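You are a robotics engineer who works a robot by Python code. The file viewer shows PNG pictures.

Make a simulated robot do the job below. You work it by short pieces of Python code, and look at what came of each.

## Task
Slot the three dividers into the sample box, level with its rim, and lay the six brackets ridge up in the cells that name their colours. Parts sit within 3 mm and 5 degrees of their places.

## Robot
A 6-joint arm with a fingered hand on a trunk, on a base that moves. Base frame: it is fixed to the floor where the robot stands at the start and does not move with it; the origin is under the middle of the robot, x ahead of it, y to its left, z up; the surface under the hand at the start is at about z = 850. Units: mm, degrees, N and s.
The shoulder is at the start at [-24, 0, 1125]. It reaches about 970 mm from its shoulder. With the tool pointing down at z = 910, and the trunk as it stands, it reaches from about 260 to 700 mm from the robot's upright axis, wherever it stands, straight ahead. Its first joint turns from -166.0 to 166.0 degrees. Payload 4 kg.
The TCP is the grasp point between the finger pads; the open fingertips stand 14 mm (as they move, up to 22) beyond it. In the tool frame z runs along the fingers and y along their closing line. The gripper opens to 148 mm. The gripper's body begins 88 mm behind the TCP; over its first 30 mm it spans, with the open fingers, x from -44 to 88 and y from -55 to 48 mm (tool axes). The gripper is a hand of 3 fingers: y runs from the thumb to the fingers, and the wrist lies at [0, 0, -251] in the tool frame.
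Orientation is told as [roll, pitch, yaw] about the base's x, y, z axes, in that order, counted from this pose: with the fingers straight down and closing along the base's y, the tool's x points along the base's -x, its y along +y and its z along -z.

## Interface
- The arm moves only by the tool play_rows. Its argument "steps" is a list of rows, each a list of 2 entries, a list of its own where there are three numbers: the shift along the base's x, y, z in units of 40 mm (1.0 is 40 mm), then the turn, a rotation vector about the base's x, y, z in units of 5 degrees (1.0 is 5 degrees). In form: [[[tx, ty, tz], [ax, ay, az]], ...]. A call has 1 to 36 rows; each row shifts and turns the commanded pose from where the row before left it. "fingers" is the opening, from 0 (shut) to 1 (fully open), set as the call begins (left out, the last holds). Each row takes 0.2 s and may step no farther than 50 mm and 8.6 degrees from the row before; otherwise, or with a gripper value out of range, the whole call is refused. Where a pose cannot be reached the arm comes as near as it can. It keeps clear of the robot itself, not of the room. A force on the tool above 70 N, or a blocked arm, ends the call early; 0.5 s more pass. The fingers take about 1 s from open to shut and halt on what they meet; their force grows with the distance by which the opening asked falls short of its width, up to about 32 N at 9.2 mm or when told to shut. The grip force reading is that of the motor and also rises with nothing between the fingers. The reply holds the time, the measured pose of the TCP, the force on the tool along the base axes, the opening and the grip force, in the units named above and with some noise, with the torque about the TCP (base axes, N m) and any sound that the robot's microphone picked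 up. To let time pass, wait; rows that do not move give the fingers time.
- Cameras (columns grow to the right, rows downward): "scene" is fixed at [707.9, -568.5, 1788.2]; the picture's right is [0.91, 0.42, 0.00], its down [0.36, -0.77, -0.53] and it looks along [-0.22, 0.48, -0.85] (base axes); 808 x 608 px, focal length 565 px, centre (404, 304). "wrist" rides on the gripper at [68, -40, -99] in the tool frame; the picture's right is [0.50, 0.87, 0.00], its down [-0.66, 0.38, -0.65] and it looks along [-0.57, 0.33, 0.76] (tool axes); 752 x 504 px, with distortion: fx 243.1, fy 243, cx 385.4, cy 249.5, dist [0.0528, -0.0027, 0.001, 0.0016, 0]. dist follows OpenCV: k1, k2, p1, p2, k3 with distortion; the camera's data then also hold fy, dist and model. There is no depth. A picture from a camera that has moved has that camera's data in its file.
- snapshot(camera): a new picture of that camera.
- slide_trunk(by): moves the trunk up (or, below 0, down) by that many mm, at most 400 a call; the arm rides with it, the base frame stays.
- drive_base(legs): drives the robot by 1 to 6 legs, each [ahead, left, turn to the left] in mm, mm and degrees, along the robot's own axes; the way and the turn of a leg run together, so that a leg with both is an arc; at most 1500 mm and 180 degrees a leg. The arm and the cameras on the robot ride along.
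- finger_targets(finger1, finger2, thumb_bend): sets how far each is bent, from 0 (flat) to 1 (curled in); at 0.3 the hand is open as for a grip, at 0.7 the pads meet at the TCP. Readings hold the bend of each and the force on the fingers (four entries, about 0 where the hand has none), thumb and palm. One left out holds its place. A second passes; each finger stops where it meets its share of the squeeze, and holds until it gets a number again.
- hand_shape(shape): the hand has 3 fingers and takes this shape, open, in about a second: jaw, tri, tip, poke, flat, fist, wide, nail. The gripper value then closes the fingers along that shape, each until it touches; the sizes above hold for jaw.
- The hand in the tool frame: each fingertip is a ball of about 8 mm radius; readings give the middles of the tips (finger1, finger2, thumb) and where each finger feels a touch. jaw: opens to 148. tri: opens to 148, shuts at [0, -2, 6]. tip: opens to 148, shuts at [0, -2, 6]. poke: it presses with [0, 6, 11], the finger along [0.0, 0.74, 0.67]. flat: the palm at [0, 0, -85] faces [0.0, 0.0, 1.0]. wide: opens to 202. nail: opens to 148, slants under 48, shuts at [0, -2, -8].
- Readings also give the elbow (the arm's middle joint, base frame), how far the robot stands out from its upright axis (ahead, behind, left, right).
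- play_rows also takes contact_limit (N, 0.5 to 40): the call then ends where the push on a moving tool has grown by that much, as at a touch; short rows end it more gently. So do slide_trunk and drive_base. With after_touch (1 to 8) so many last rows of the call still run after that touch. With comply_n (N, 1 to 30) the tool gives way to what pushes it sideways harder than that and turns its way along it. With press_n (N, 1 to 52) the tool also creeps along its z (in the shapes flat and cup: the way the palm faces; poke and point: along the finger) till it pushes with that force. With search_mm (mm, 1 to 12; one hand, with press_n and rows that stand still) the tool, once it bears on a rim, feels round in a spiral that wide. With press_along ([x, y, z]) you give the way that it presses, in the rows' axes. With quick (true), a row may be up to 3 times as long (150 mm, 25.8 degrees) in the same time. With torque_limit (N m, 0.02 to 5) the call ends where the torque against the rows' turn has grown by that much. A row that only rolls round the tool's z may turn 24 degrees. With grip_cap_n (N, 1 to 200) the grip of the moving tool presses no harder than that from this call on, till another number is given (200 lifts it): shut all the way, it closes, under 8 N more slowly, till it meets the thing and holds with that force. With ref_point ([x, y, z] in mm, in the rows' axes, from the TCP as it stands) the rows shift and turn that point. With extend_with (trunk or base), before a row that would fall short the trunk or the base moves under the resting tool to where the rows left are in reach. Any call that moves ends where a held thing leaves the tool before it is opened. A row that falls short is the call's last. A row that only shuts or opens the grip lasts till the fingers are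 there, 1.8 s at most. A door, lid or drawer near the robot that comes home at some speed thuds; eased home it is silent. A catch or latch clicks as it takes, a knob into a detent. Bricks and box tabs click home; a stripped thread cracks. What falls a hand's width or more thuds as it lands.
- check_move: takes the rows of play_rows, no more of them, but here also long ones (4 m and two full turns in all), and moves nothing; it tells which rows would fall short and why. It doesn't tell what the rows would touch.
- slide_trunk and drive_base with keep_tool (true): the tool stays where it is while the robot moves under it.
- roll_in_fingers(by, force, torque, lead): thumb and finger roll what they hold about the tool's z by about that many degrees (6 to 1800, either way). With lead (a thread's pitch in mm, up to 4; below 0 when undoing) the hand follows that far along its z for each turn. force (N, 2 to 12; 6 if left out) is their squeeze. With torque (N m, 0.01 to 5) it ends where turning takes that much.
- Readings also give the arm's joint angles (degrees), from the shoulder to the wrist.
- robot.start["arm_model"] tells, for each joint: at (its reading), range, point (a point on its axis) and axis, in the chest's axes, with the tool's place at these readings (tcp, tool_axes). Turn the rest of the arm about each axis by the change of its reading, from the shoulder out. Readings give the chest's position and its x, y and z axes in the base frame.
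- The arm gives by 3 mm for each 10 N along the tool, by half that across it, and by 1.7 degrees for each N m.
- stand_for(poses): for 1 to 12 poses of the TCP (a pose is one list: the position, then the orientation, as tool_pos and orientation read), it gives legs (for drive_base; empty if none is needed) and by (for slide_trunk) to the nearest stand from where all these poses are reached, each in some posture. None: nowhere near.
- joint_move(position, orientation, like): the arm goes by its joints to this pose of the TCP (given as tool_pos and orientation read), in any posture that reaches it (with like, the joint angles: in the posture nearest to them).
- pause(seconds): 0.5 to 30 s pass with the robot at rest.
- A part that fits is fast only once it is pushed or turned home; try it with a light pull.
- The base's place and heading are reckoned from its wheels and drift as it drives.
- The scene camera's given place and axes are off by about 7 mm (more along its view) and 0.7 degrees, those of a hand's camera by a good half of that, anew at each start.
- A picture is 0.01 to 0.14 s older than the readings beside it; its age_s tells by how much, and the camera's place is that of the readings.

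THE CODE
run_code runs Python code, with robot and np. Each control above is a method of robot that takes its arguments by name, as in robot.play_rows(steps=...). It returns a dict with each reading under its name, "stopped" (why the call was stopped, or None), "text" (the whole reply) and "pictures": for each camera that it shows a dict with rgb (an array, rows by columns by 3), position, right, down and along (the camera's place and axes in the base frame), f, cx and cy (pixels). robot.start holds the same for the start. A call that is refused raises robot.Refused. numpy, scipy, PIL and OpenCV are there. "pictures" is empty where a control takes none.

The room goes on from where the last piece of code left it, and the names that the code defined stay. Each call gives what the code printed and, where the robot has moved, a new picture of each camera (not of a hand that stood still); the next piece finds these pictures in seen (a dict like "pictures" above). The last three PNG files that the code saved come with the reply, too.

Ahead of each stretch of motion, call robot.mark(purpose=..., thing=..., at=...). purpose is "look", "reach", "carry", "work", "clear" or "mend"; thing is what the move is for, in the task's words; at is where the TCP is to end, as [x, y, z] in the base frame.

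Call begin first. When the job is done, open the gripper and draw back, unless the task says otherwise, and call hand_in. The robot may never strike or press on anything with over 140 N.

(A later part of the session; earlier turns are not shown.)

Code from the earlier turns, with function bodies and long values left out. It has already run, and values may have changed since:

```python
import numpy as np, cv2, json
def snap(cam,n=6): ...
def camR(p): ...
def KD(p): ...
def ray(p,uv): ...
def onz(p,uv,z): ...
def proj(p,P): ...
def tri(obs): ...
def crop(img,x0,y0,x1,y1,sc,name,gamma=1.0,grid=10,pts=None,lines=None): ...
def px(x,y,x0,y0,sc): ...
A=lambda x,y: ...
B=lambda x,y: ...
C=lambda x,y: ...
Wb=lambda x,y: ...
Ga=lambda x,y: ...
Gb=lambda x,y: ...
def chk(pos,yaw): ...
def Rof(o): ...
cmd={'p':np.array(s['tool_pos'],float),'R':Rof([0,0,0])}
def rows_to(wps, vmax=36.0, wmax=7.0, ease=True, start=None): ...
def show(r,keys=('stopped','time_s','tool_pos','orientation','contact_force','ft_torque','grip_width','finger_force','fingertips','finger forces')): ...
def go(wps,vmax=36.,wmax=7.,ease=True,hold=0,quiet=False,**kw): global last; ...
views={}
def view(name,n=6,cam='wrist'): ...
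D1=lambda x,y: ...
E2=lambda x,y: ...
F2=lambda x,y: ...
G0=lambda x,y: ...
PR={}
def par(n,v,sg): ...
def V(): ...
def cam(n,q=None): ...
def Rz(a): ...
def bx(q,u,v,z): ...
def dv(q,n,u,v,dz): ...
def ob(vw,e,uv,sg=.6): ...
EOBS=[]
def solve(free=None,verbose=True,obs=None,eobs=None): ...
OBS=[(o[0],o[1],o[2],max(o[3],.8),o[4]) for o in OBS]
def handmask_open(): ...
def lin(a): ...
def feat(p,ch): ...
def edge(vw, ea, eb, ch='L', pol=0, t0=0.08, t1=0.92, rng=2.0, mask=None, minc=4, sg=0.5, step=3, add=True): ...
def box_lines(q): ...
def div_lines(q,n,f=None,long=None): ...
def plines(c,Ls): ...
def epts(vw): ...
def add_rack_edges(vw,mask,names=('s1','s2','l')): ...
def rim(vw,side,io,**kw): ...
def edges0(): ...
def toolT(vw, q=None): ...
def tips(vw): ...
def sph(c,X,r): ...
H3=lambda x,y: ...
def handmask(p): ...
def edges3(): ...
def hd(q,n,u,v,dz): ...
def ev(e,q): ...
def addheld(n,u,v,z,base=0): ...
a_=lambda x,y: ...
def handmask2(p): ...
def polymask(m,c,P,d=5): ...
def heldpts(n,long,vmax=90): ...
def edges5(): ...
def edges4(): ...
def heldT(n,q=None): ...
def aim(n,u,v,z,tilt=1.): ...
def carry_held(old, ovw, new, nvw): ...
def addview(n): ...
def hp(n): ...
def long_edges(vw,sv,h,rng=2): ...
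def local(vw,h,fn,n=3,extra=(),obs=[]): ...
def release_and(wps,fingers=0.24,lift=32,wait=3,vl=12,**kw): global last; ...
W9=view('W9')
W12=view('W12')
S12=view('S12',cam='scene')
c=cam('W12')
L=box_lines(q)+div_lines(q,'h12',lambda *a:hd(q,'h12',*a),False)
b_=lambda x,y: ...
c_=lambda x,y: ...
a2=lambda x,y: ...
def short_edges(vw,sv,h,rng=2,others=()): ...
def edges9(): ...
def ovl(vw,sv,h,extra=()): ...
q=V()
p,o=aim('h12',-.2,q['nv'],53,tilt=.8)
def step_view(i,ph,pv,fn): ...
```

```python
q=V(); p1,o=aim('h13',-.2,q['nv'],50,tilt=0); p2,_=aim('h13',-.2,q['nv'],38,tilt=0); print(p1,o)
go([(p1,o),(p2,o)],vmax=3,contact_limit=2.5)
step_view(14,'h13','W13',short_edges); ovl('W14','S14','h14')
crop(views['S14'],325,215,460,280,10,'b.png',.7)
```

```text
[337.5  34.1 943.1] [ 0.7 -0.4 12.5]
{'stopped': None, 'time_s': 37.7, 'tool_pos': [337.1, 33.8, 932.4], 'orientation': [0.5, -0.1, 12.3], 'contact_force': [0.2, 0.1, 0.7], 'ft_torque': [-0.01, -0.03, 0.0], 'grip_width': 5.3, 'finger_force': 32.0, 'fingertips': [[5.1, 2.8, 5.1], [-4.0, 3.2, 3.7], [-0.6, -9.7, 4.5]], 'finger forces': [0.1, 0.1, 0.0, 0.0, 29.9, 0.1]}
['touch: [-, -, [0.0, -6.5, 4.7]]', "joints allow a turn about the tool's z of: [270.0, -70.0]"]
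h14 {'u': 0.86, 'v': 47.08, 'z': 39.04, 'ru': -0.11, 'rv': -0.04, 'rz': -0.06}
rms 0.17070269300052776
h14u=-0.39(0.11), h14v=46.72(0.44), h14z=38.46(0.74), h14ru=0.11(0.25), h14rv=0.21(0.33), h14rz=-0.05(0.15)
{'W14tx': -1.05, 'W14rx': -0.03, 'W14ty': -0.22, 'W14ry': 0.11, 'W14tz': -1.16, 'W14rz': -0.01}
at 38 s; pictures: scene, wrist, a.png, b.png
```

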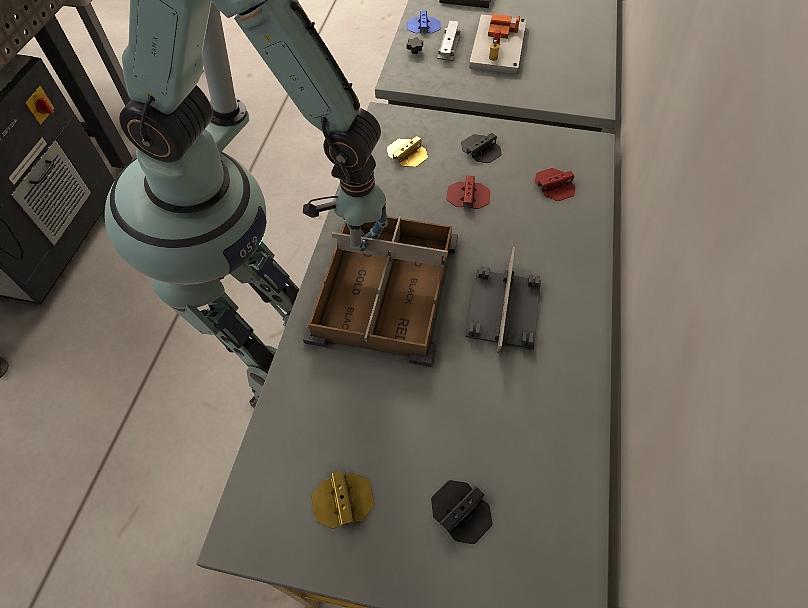

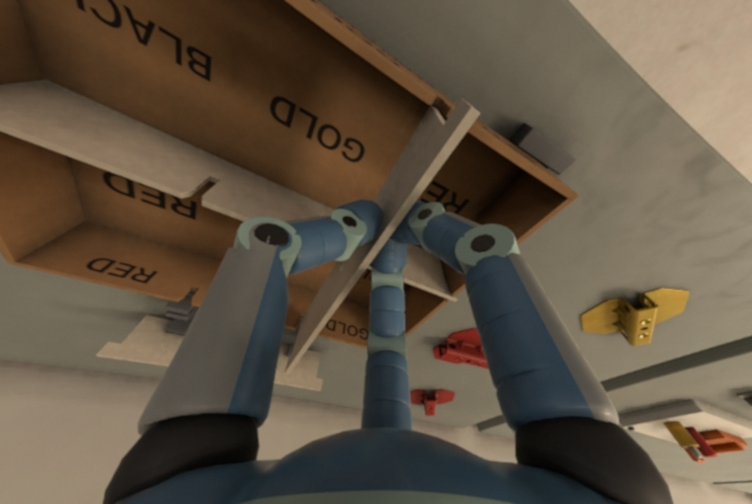

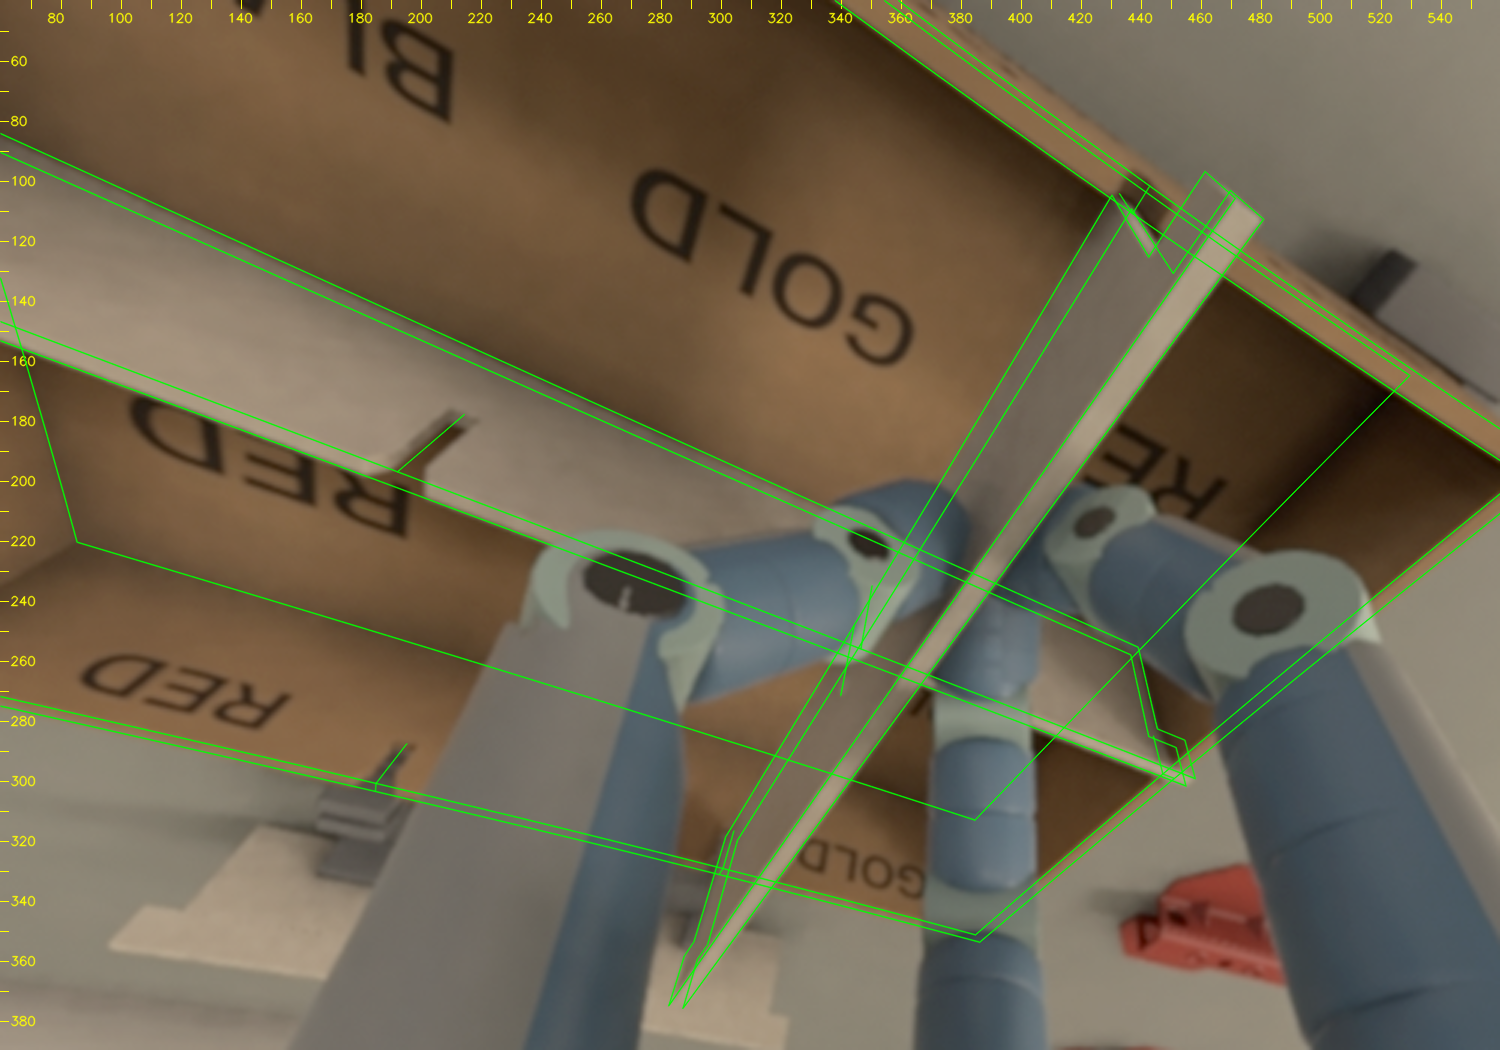

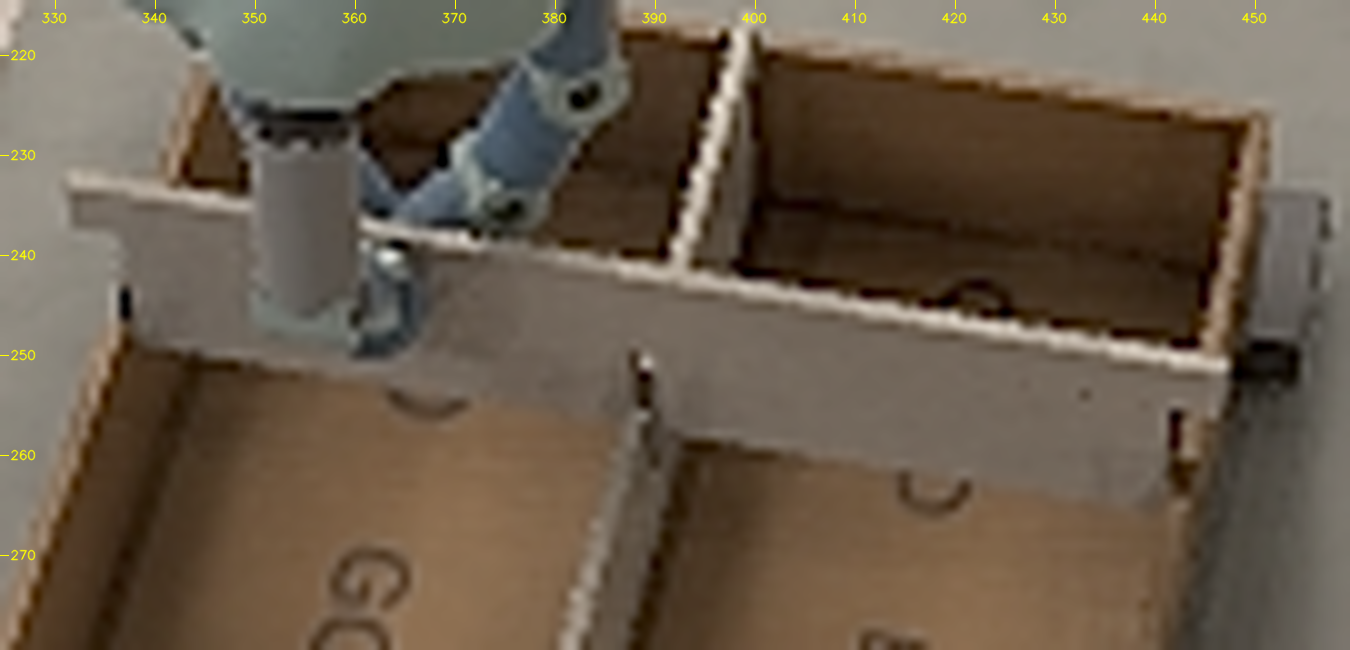

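```python
q=V(); p1,o=aim('h14',-.3,q['nv'],-2.5,tilt=0); print(p1,o)
go([(p1,o)],vmax=3.5,contact_limit=5)
step_view(15,'h14','W14',short_edges); ovl('W15','S15','h15')
crop(views['S15'],325,215,460,290,10,'b.png',.7)
```

```text
[337.6  34.3 890.1] [ 0.7 -0.4 12.6]
{'stopped': "stopped in row 14: the force on the tool changed by as much as was asked; the commanded pose now lies on the row's line, as far along as the tool got", 'time_s': 41.0, 'tool_pos': [338.2, 33.3, 894.3], 'orientation': [0.5, -0.2, 12.3], 'contact_force': [-0.2, 0.9, 1.1], 'ft_torque': [-0.01, 0.01, 0.03], 'grip_width': 5.6, 'finger_force': 32.1, 'fingertips': [[5.1, 2.8, 5.1], [-4.0, 3.2, 3.7], [0.0, -10.3, 3.5]], 'finger forces': [0.1, 0.1, 0.1, 0.0, 30.6, 0.0]}
['touch: [-, -, [-0.1, -6.0, 4.7]]', "joints allow a turn about the tool's z of: [270.0, -70.0]", "stopped in row 14: the force on the tool changed by as much as was asked; the commanded pose now lies on the row's line, as far along as the tool got"]
h15 {'u': -0.83, 'v': 46.98, 'z': 1.49, 'ru': 0.13, 'rv': 0.23, 'rz': -0.14}
rms 0.18736185381704146
h15u=-0.69(0.10), h15v=46.15(0.48), h15z=1.19(0.79), h15ru=0.21(0.26), h15rv=0.14(0.53), h15rz=-0.10(0.21)
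{'W15tx': 0.27, 'W15rx': -0.09, 'W15ty': -0.75, 'W15ry': -0.06, 'W15tz': -0.65, 'W15rz': 0.02}
at 41 s; pictures: scene, wrist, a.png, b.png
```

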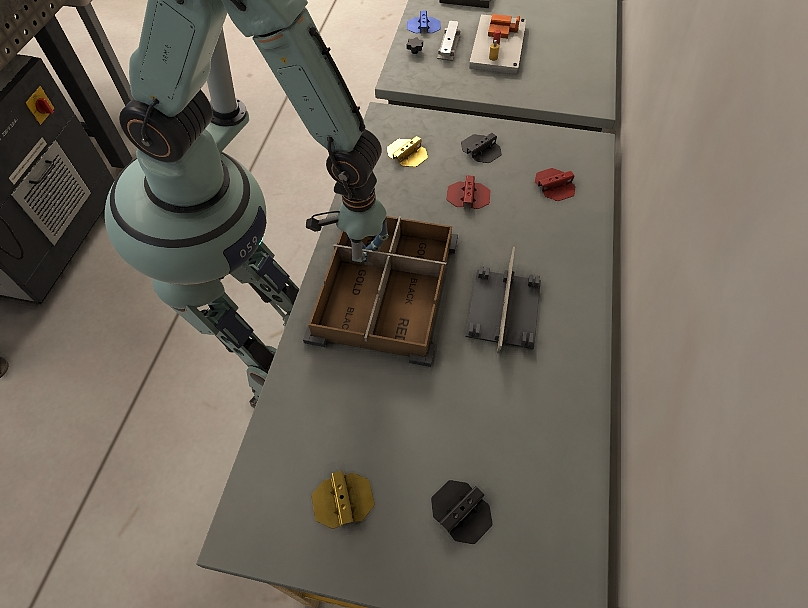

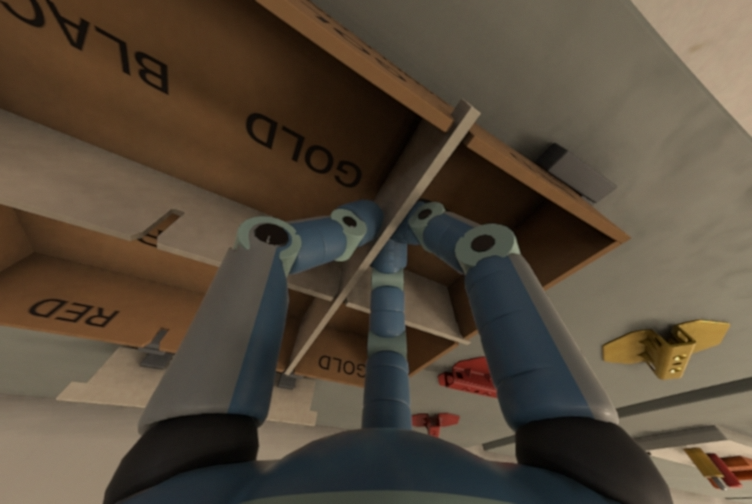

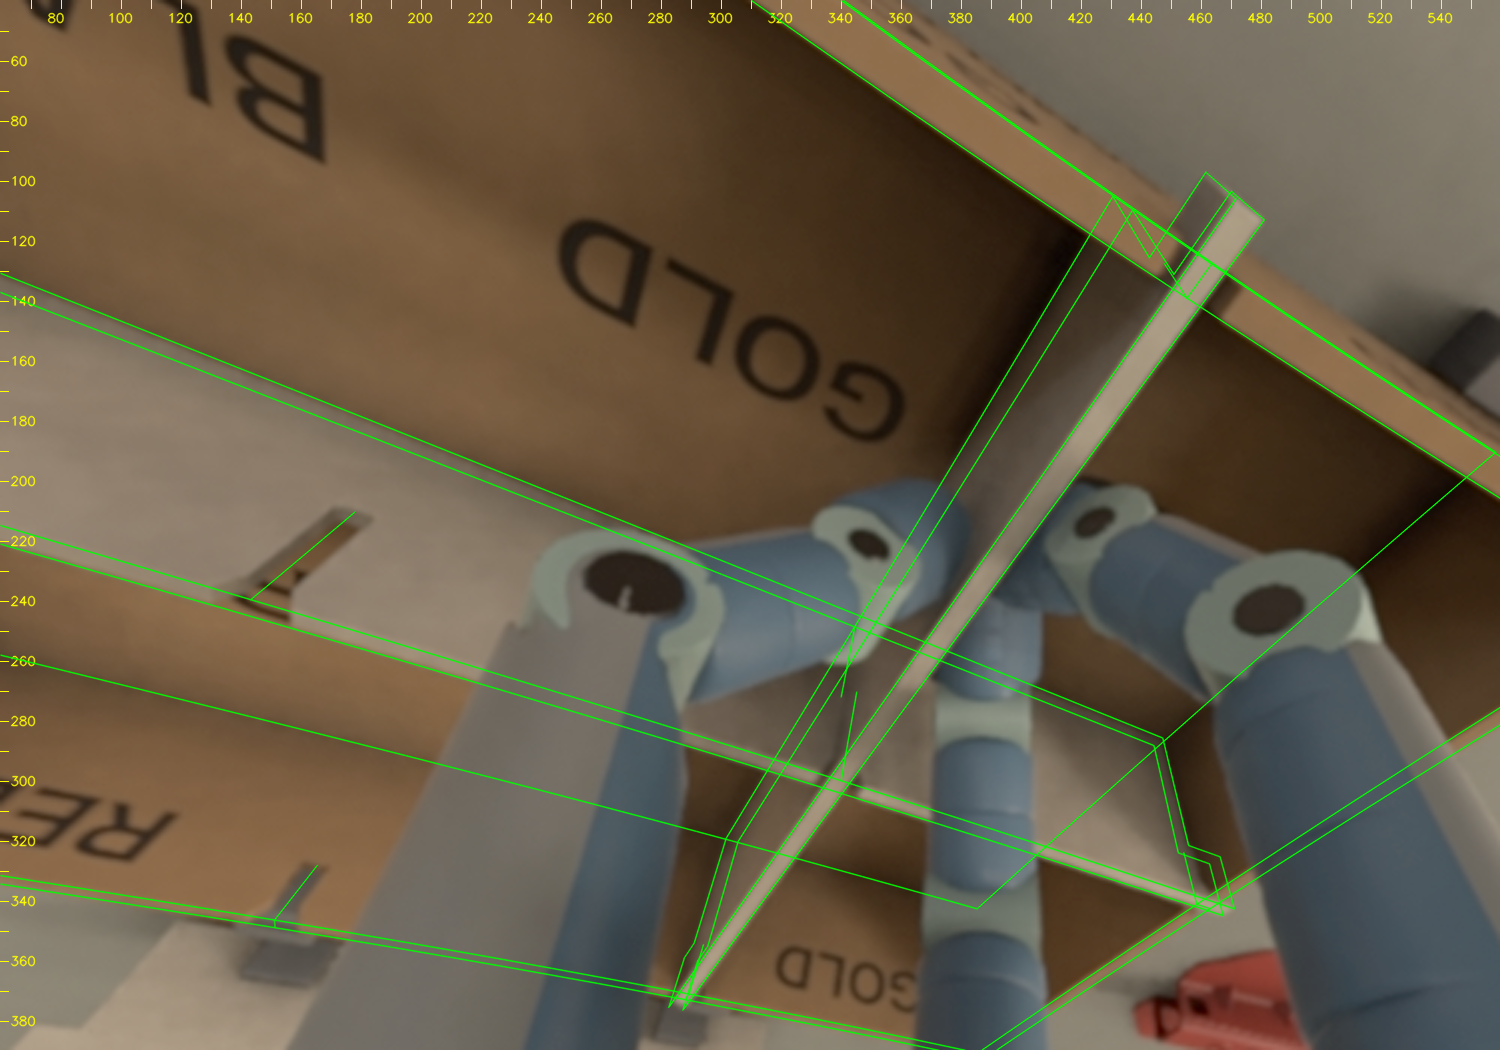

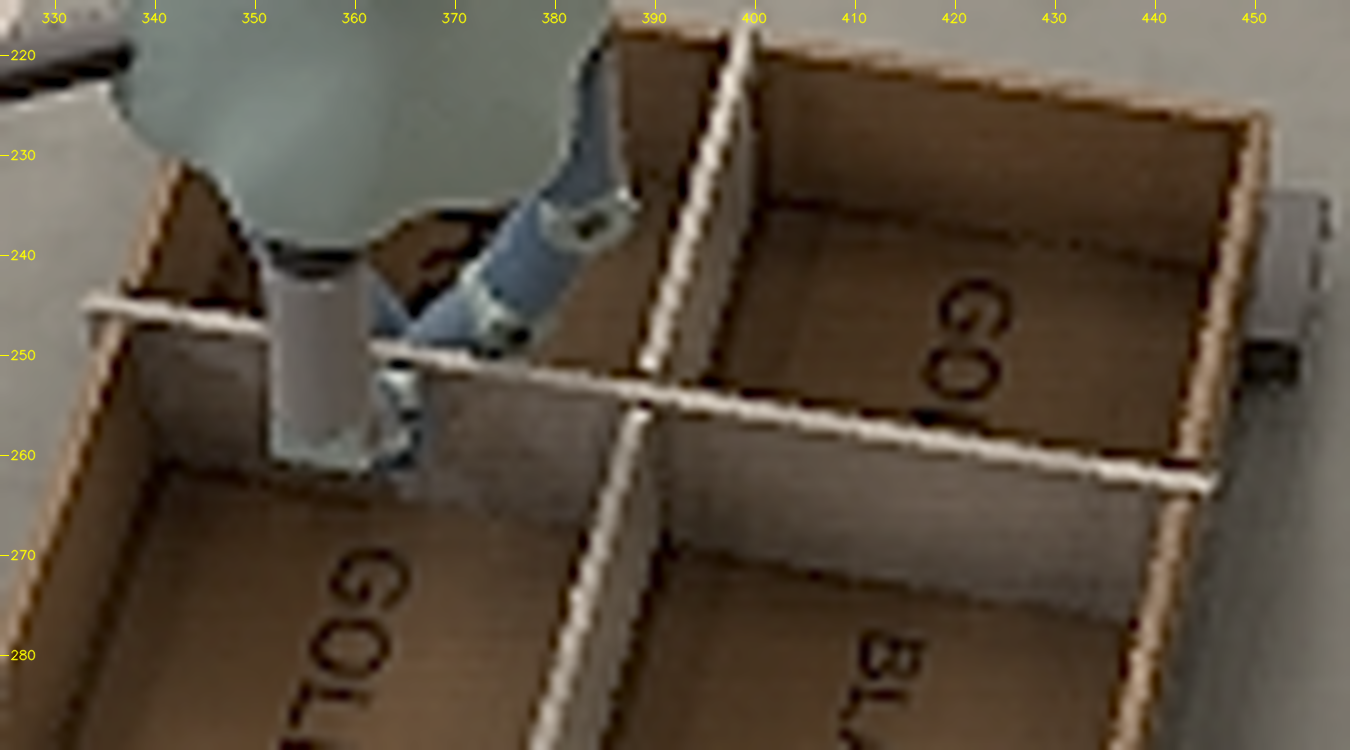

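```python
cmd['p'][:2]=p1[:2]; cmd['R']=Rof(o)
release_and([],thing='first short divider',lift=36,vl=14)
q=V(); g=dv(q,'s2',3.0,52,0); yawS=q['s2a']-90
robot.mark(purpose='reach',thing='second short divider',at=[g[0],g[1],896])
go([([480,65,950],[0,0,-32]),([g[0],g[1],928],[0,0,yawS])],vmax=30)
W16=view('W16'); S16=view('S16',cam='scene'); addview('W16')
c=cam('W16'); q=V()
crop(W16,0,0,752,504,2,'a.png',.7,grid=50,lines=plines(c,box_lines(q)+sum([div_lines(q,n) for n in('s2',)],[])))
```

```text
{'stopped': None, 'time_s': 43.8, 'tool_pos': [337.0, 33.5, 928.1], 'orientation': [0.5, -0.2, 12.3], 'contact_force': [-0.2, -1.0, 0.4], 'ft_torque': [0.03, -0.01, 0.0], 'grip_width': 34.2, 'finger_force': 0.1, 'fingertips': [[22.0, 12.6, 5.8], [-21.7, 13.0, 5.7], [-0.1, -26.2, 6.1]], 'finger forces': [0.0, 0.1, 0.0, 0.1, 0.1, 0.0]}
["joints allow a turn about the tool's z of: [270.0, -70.0]"]
{'stopped': None, 'time_s': 47.3, 'tool_pos': [626.6, 99.6, 925.4], 'orientation': [0.0, 0.1, -77.2], 'contact_force': [0.2, -0.2, -0.2], 'ft_torque': [0.0, 0.01, 0.03], 'grip_width': 34.2, 'finger_force': 0.0, 'fingertips': [[22.0, 12.6, 5.8], [-21.7, 13.0, 5.7], [-0.1, -26.2, 6.1]], 'finger forces': [0.0, 0.0, 0.0, 0.0, 0.1, 0.0]}
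["joints allow a turn about the tool's z of: [170.0, -170.0]"]
at 47 s; pictures: scene, wrist, a.png
```

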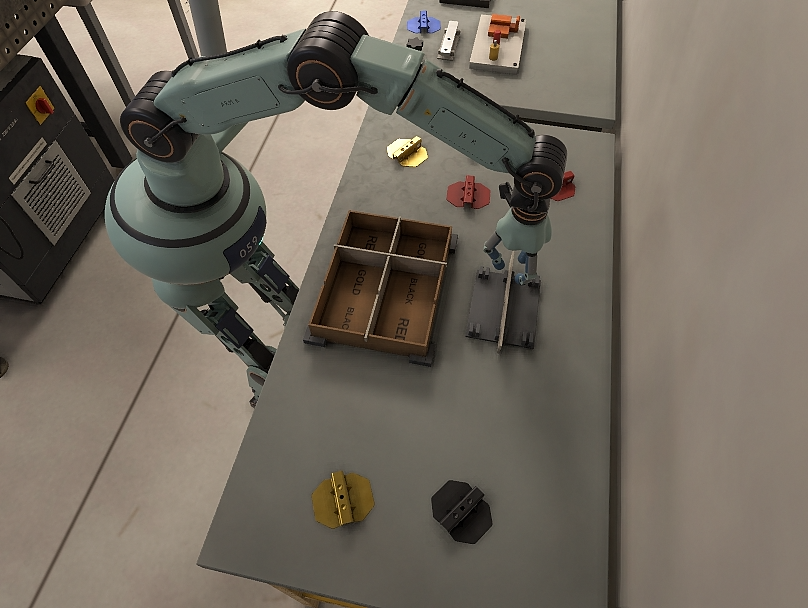

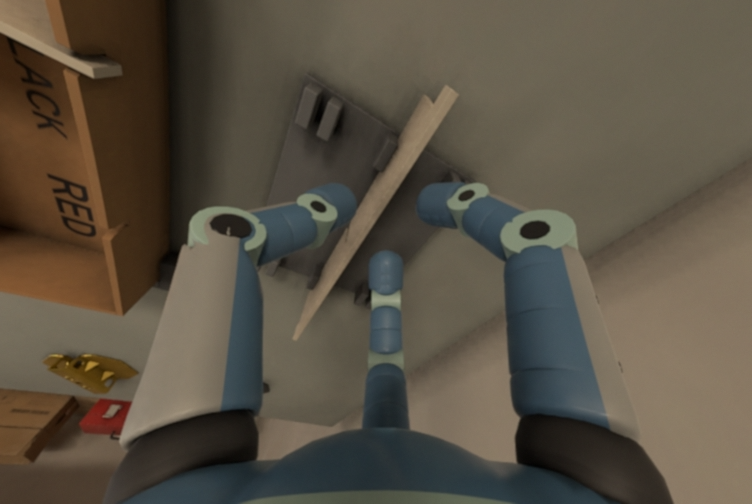

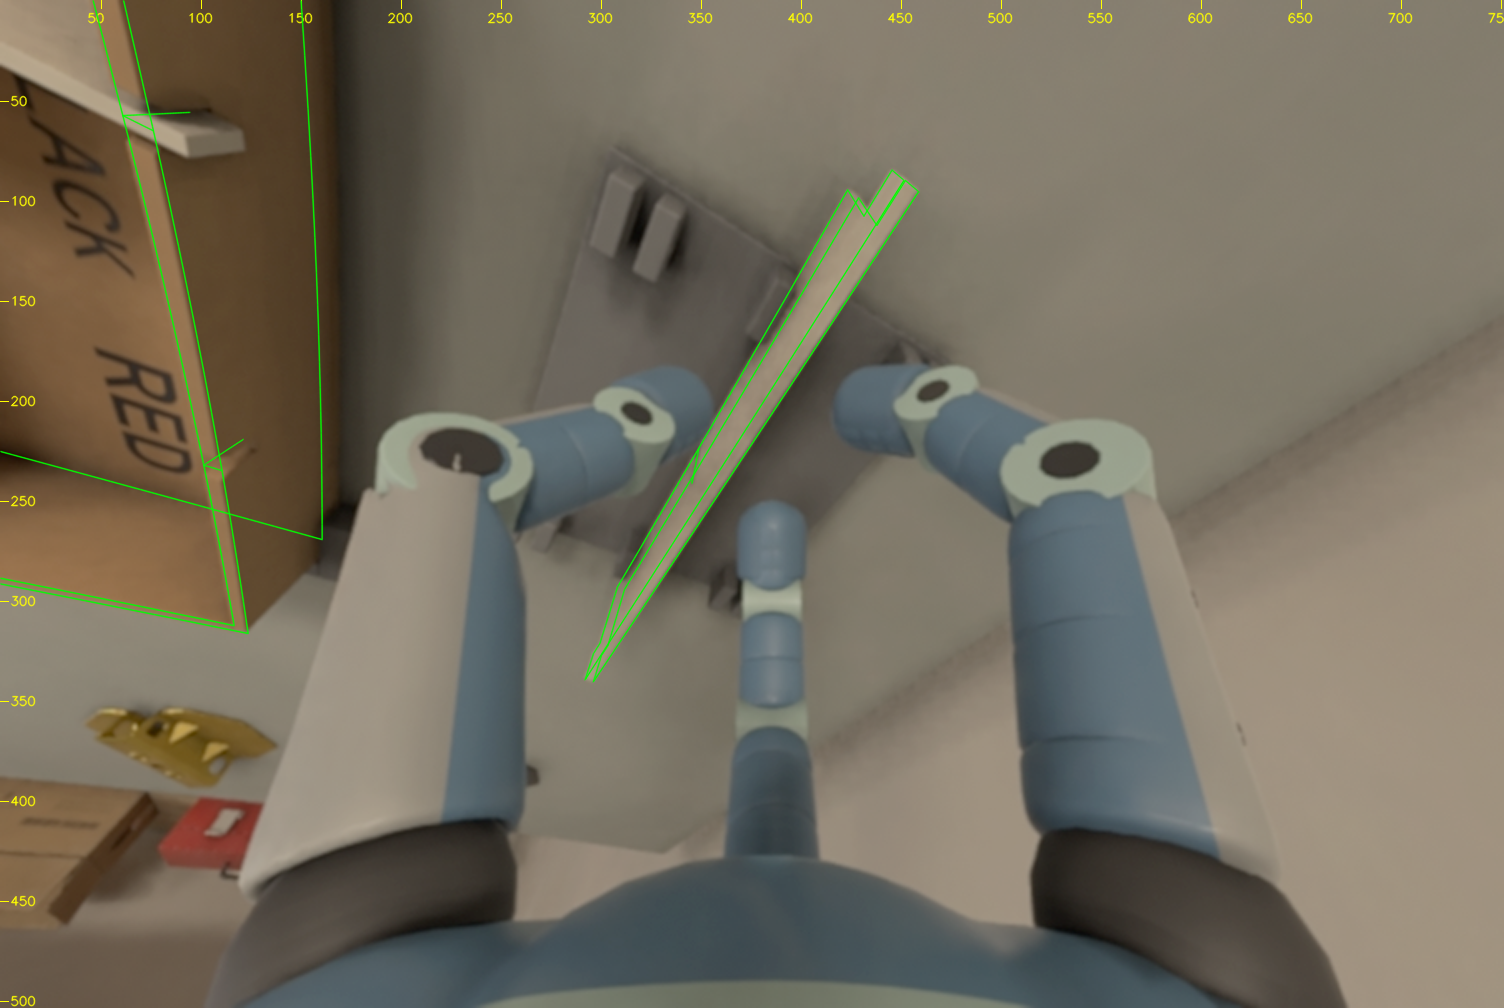

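```python
cmd['p'][2]-=2.0
r=go([([g[0],g[1],896],[0,0,yawS])],vmax=10,contact_limit=6)
if not r['stopped']:
    r=robot.play_rows(steps=[[[0,0,0],[0,0,0]]]*3,fingers=0); last=r; show(r)
    q=V(); tgt=bx(q,-52,-q['nv']+3,960); yawB=q['bth']
    robot.mark(purpose='carry',thing='second short divider',at=[tgt[0],tgt[1],894])
    p0=cmd['p'].copy(); p1=np.array([p0[0],p0[1],935]); mid=(p0+tgt)/2; mid[2]=977
    rows=rows_to([(p1,[0,0,yawS])],vmax=13,ease=False); rows=[[(np.array(rows[0][0])*.4).tolist(),[0,0,0]]]+[[(np.array(rows[0][0])*.6).tolist(),[0,0,0]]]+rows[1:]
    rows+=rows_to([([p0[0]-8,p0[1]-4,968],[0,0,yawS+3]),(mid,[0,0,-32]),(tgt+[0,0,8],[0,0,yawB-2]),(tgt,[.6,-.3,yawB-.4])],vmax=28,wmax=6.5,start=(p1,[0,0,yawS]))
    r=robot.play_rows(steps=rows); last=r; show(r); cmd['p']=tgt.copy(); cmd['R']=Rof([.6,-.3,yawB-.4])
    W17=view('W17'); S17=view('S17',cam='scene'); addview('W17')
    carry_held('h14','W14','h17','W17'); hp('h17')
    ovl('W17','S17','h17')
    crop(W17,270,80,500,390,4,'c.png',.7)
```

```text
{'stopped': None, 'time_s': 49.1, 'tool_pos': [626.5, 100.1, 896.5], 'orientation': [0.0, 0.1, -77.1], 'contact_force': [-0.4, -0.6, -0.2], 'ft_torque': [-0.04, -0.02, 0.02], 'grip_width': 34.2, 'finger_force': 0.1, 'fingertips': [[22.0, 12.6, 5.8], [-21.7, 13.0, 5.7], [-0.1, -26.2, 6.1]], 'finger forces': [0.1, 0.0, 0.0, 0.0, 0.0, 0.0]}
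["joints allow a turn about the tool's z of: [170.0, -170.0]"]
{'stopped': None, 'time_s': 51.0, 'tool_pos': [626.4, 100.0, 896.5], 'orientation': [0.0, 0.1, -77.1], 'contact_force': [-1.0, -1.1, -0.8], 'ft_torque': [0.0, 0.01, 0.0], 'grip_width': 3.3, 'finger_force': 32.2, 'fingertips': [[4.7, 3.0, 5.2], [-4.8, 1.9, 4.8], [0.5, -10.5, 5.7]], 'finger forces': [0.0, 0.0, 0.0, 0.1, 29.0, 0.0]}
['mean force: [0.09, 0.09, 0.11]', 'touch: [-, -, [0.2, -6.1, 4.8]]', "joints allow a turn about the tool's z of: [170.0, -170.0]"]
{'stopped': None, 'time_s': 55.6, 'tool_pos': [360.0, -59.8, 960.2], 'orientation': [0.5, -0.1, 12.2], 'contact_force': [-0.7, 0.7, -0.5], 'ft_torque': [-0.01, 0.02, 0.03], 'grip_width': 3.3, 'finger_force': 31.9, 'fingertips': [[3.7, 4.0, 4.1], [-5.6, 3.8, 5.0], [0.5, -10.5, 5.7]], 'finger forces': [0.1, 0.0, 0.0, 0.0, 29.8, 0.0]}
['touch: [-, -, [0.0, -5.5, 4.8]]', "joints allow a turn about the tool's z of: [280.0, -50.0]"]
h17 {'u': 0.89, 'v': -48.99, 'z': 67.37, 'ru': 0.09, 'rv': 0.27, 'rz': -0.14}
at 56 s; pictures: scene, wrist, a.png, b.png, c.png
```

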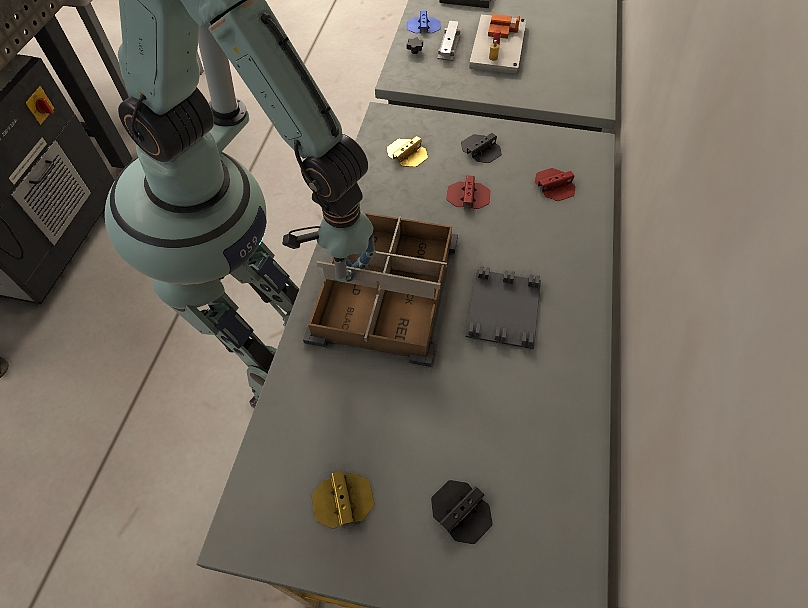

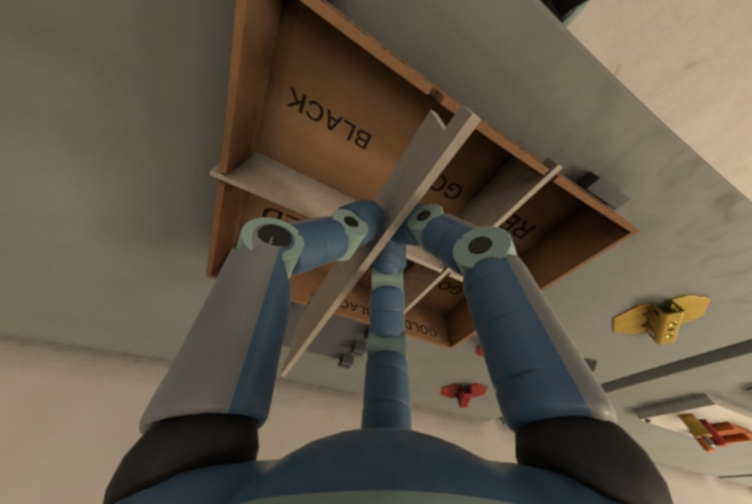

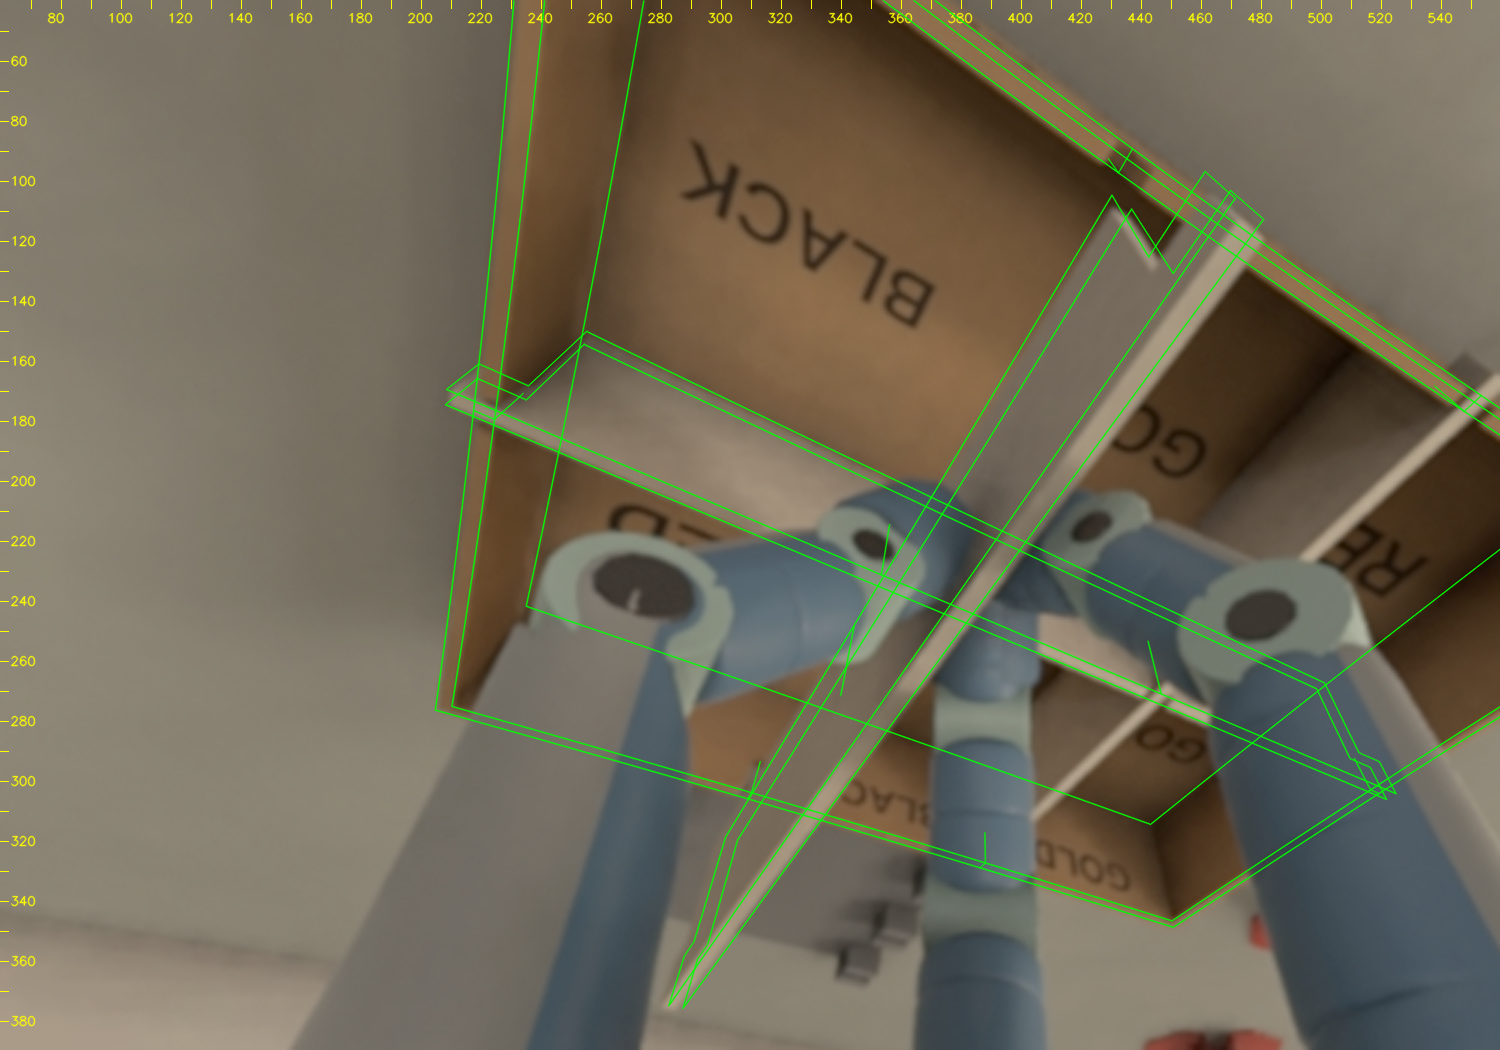

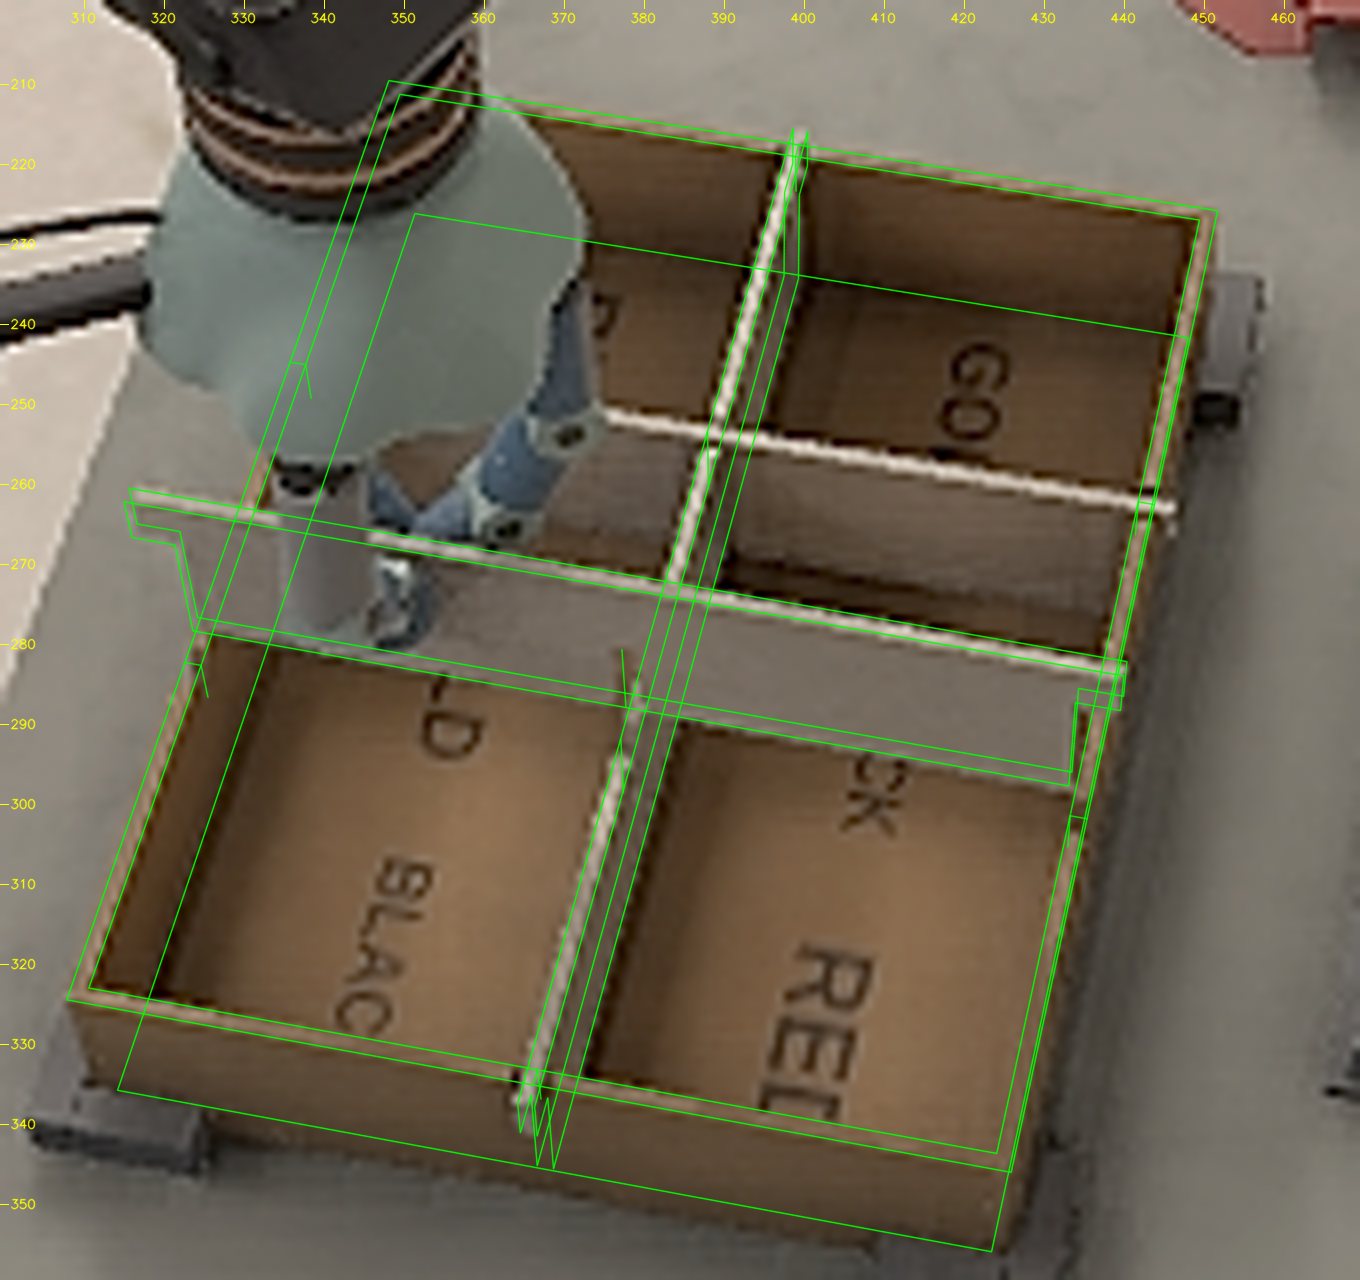

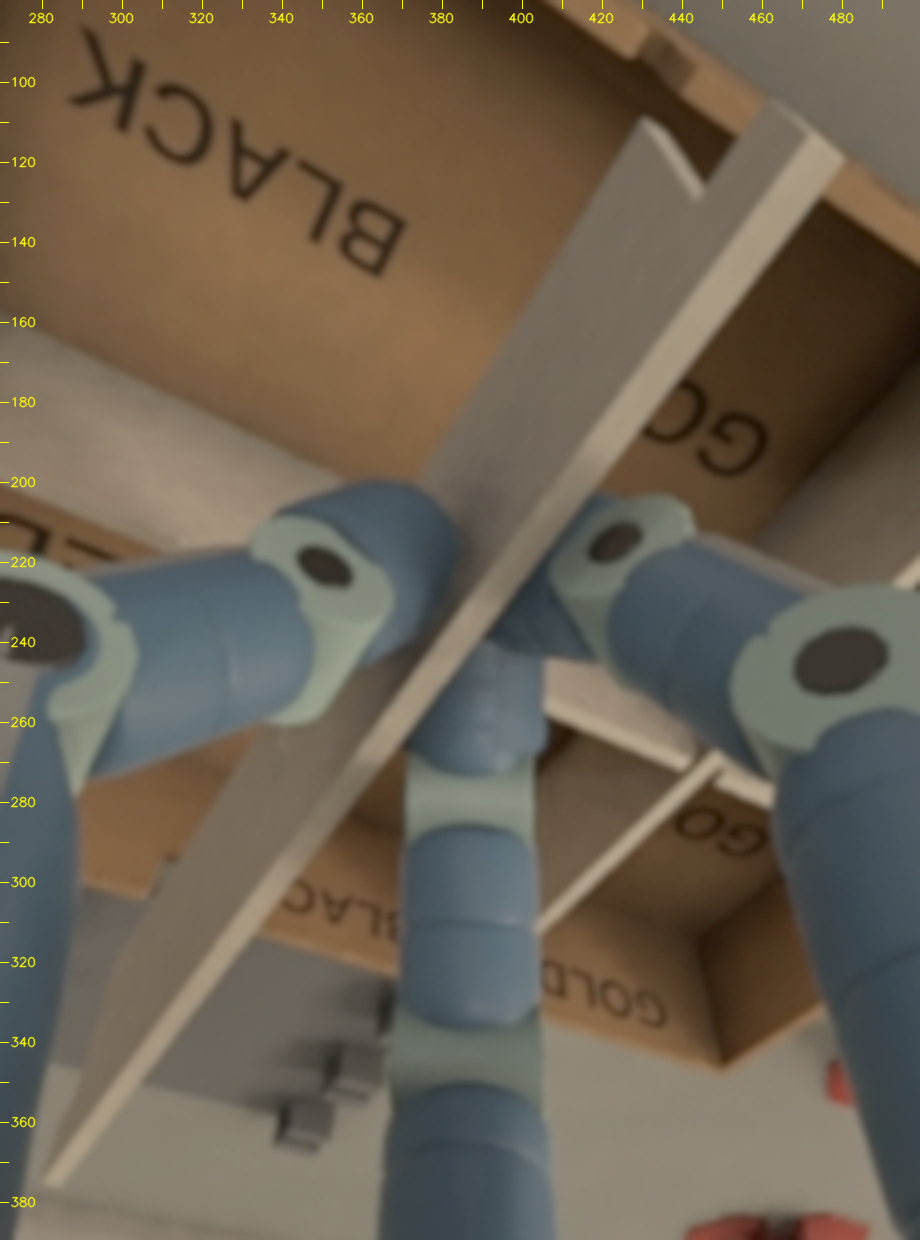

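```python
O17=[]
n0=len(OBS)
for e,uv in {'-t/2,Ls,-th':b_(775,100),'-t/2,Ls,0':b_(811,133),'t/2,Ls,0':b_(846,158),'-t/2,Bs,-H':b_(644,116),'-t/2,Bs,-th':b_(697,200),'-t/2,-Ls,0':b_(42,1182),'t/2,-Ls,0':b_(59,1190)}.items(): ob('W17',f"hd('h17',{e})",uv,.8)
ob('W17',"bx(-Wo+tw/2,-nv,zr)",b_(666,57),1.2); ob('W17',"bx(Wo,Lo,zr)",b_(726,1072),.8)
O17=OBS[n0:]
for k in('u','v','z','ru','rv','rz'): PR['h17'+k][2]=5
for k in 'xyz': PR['W17t'+k][2]=.8
EOBS.clear(); solve(free=[k for k in PR if k.startswith(('h17','W17'))],obs=O17)
local('W17','h17',lambda:short_edges('W17','S17','h17'),obs=O17)
ovl('W17','S17','h17')
```

```text
rms 0.5880501892422024
h17u=2.25(0.46), h17v=-49.21(0.75), h17z=67.08(1.42), h17ru=-0.41(0.70), h17rv=-0.32(0.59), h17rz=-1.18(0.29)
rms 0.23046195221038052
h17u=1.60(0.15), h17v=-49.12(0.39), h17z=67.11(0.69), h17ru=-0.69(0.28), h17rv=-0.19(0.33), h17rz=-1.05(0.13)
{'W17tx': -0.54, 'W17rx': -0.14, 'W17ty': -0.16, 'W17ry': -0.11, 'W17tz': -0.08, 'W17rz': 0.05}
at 56 s; pictures: a.png, b.png
```

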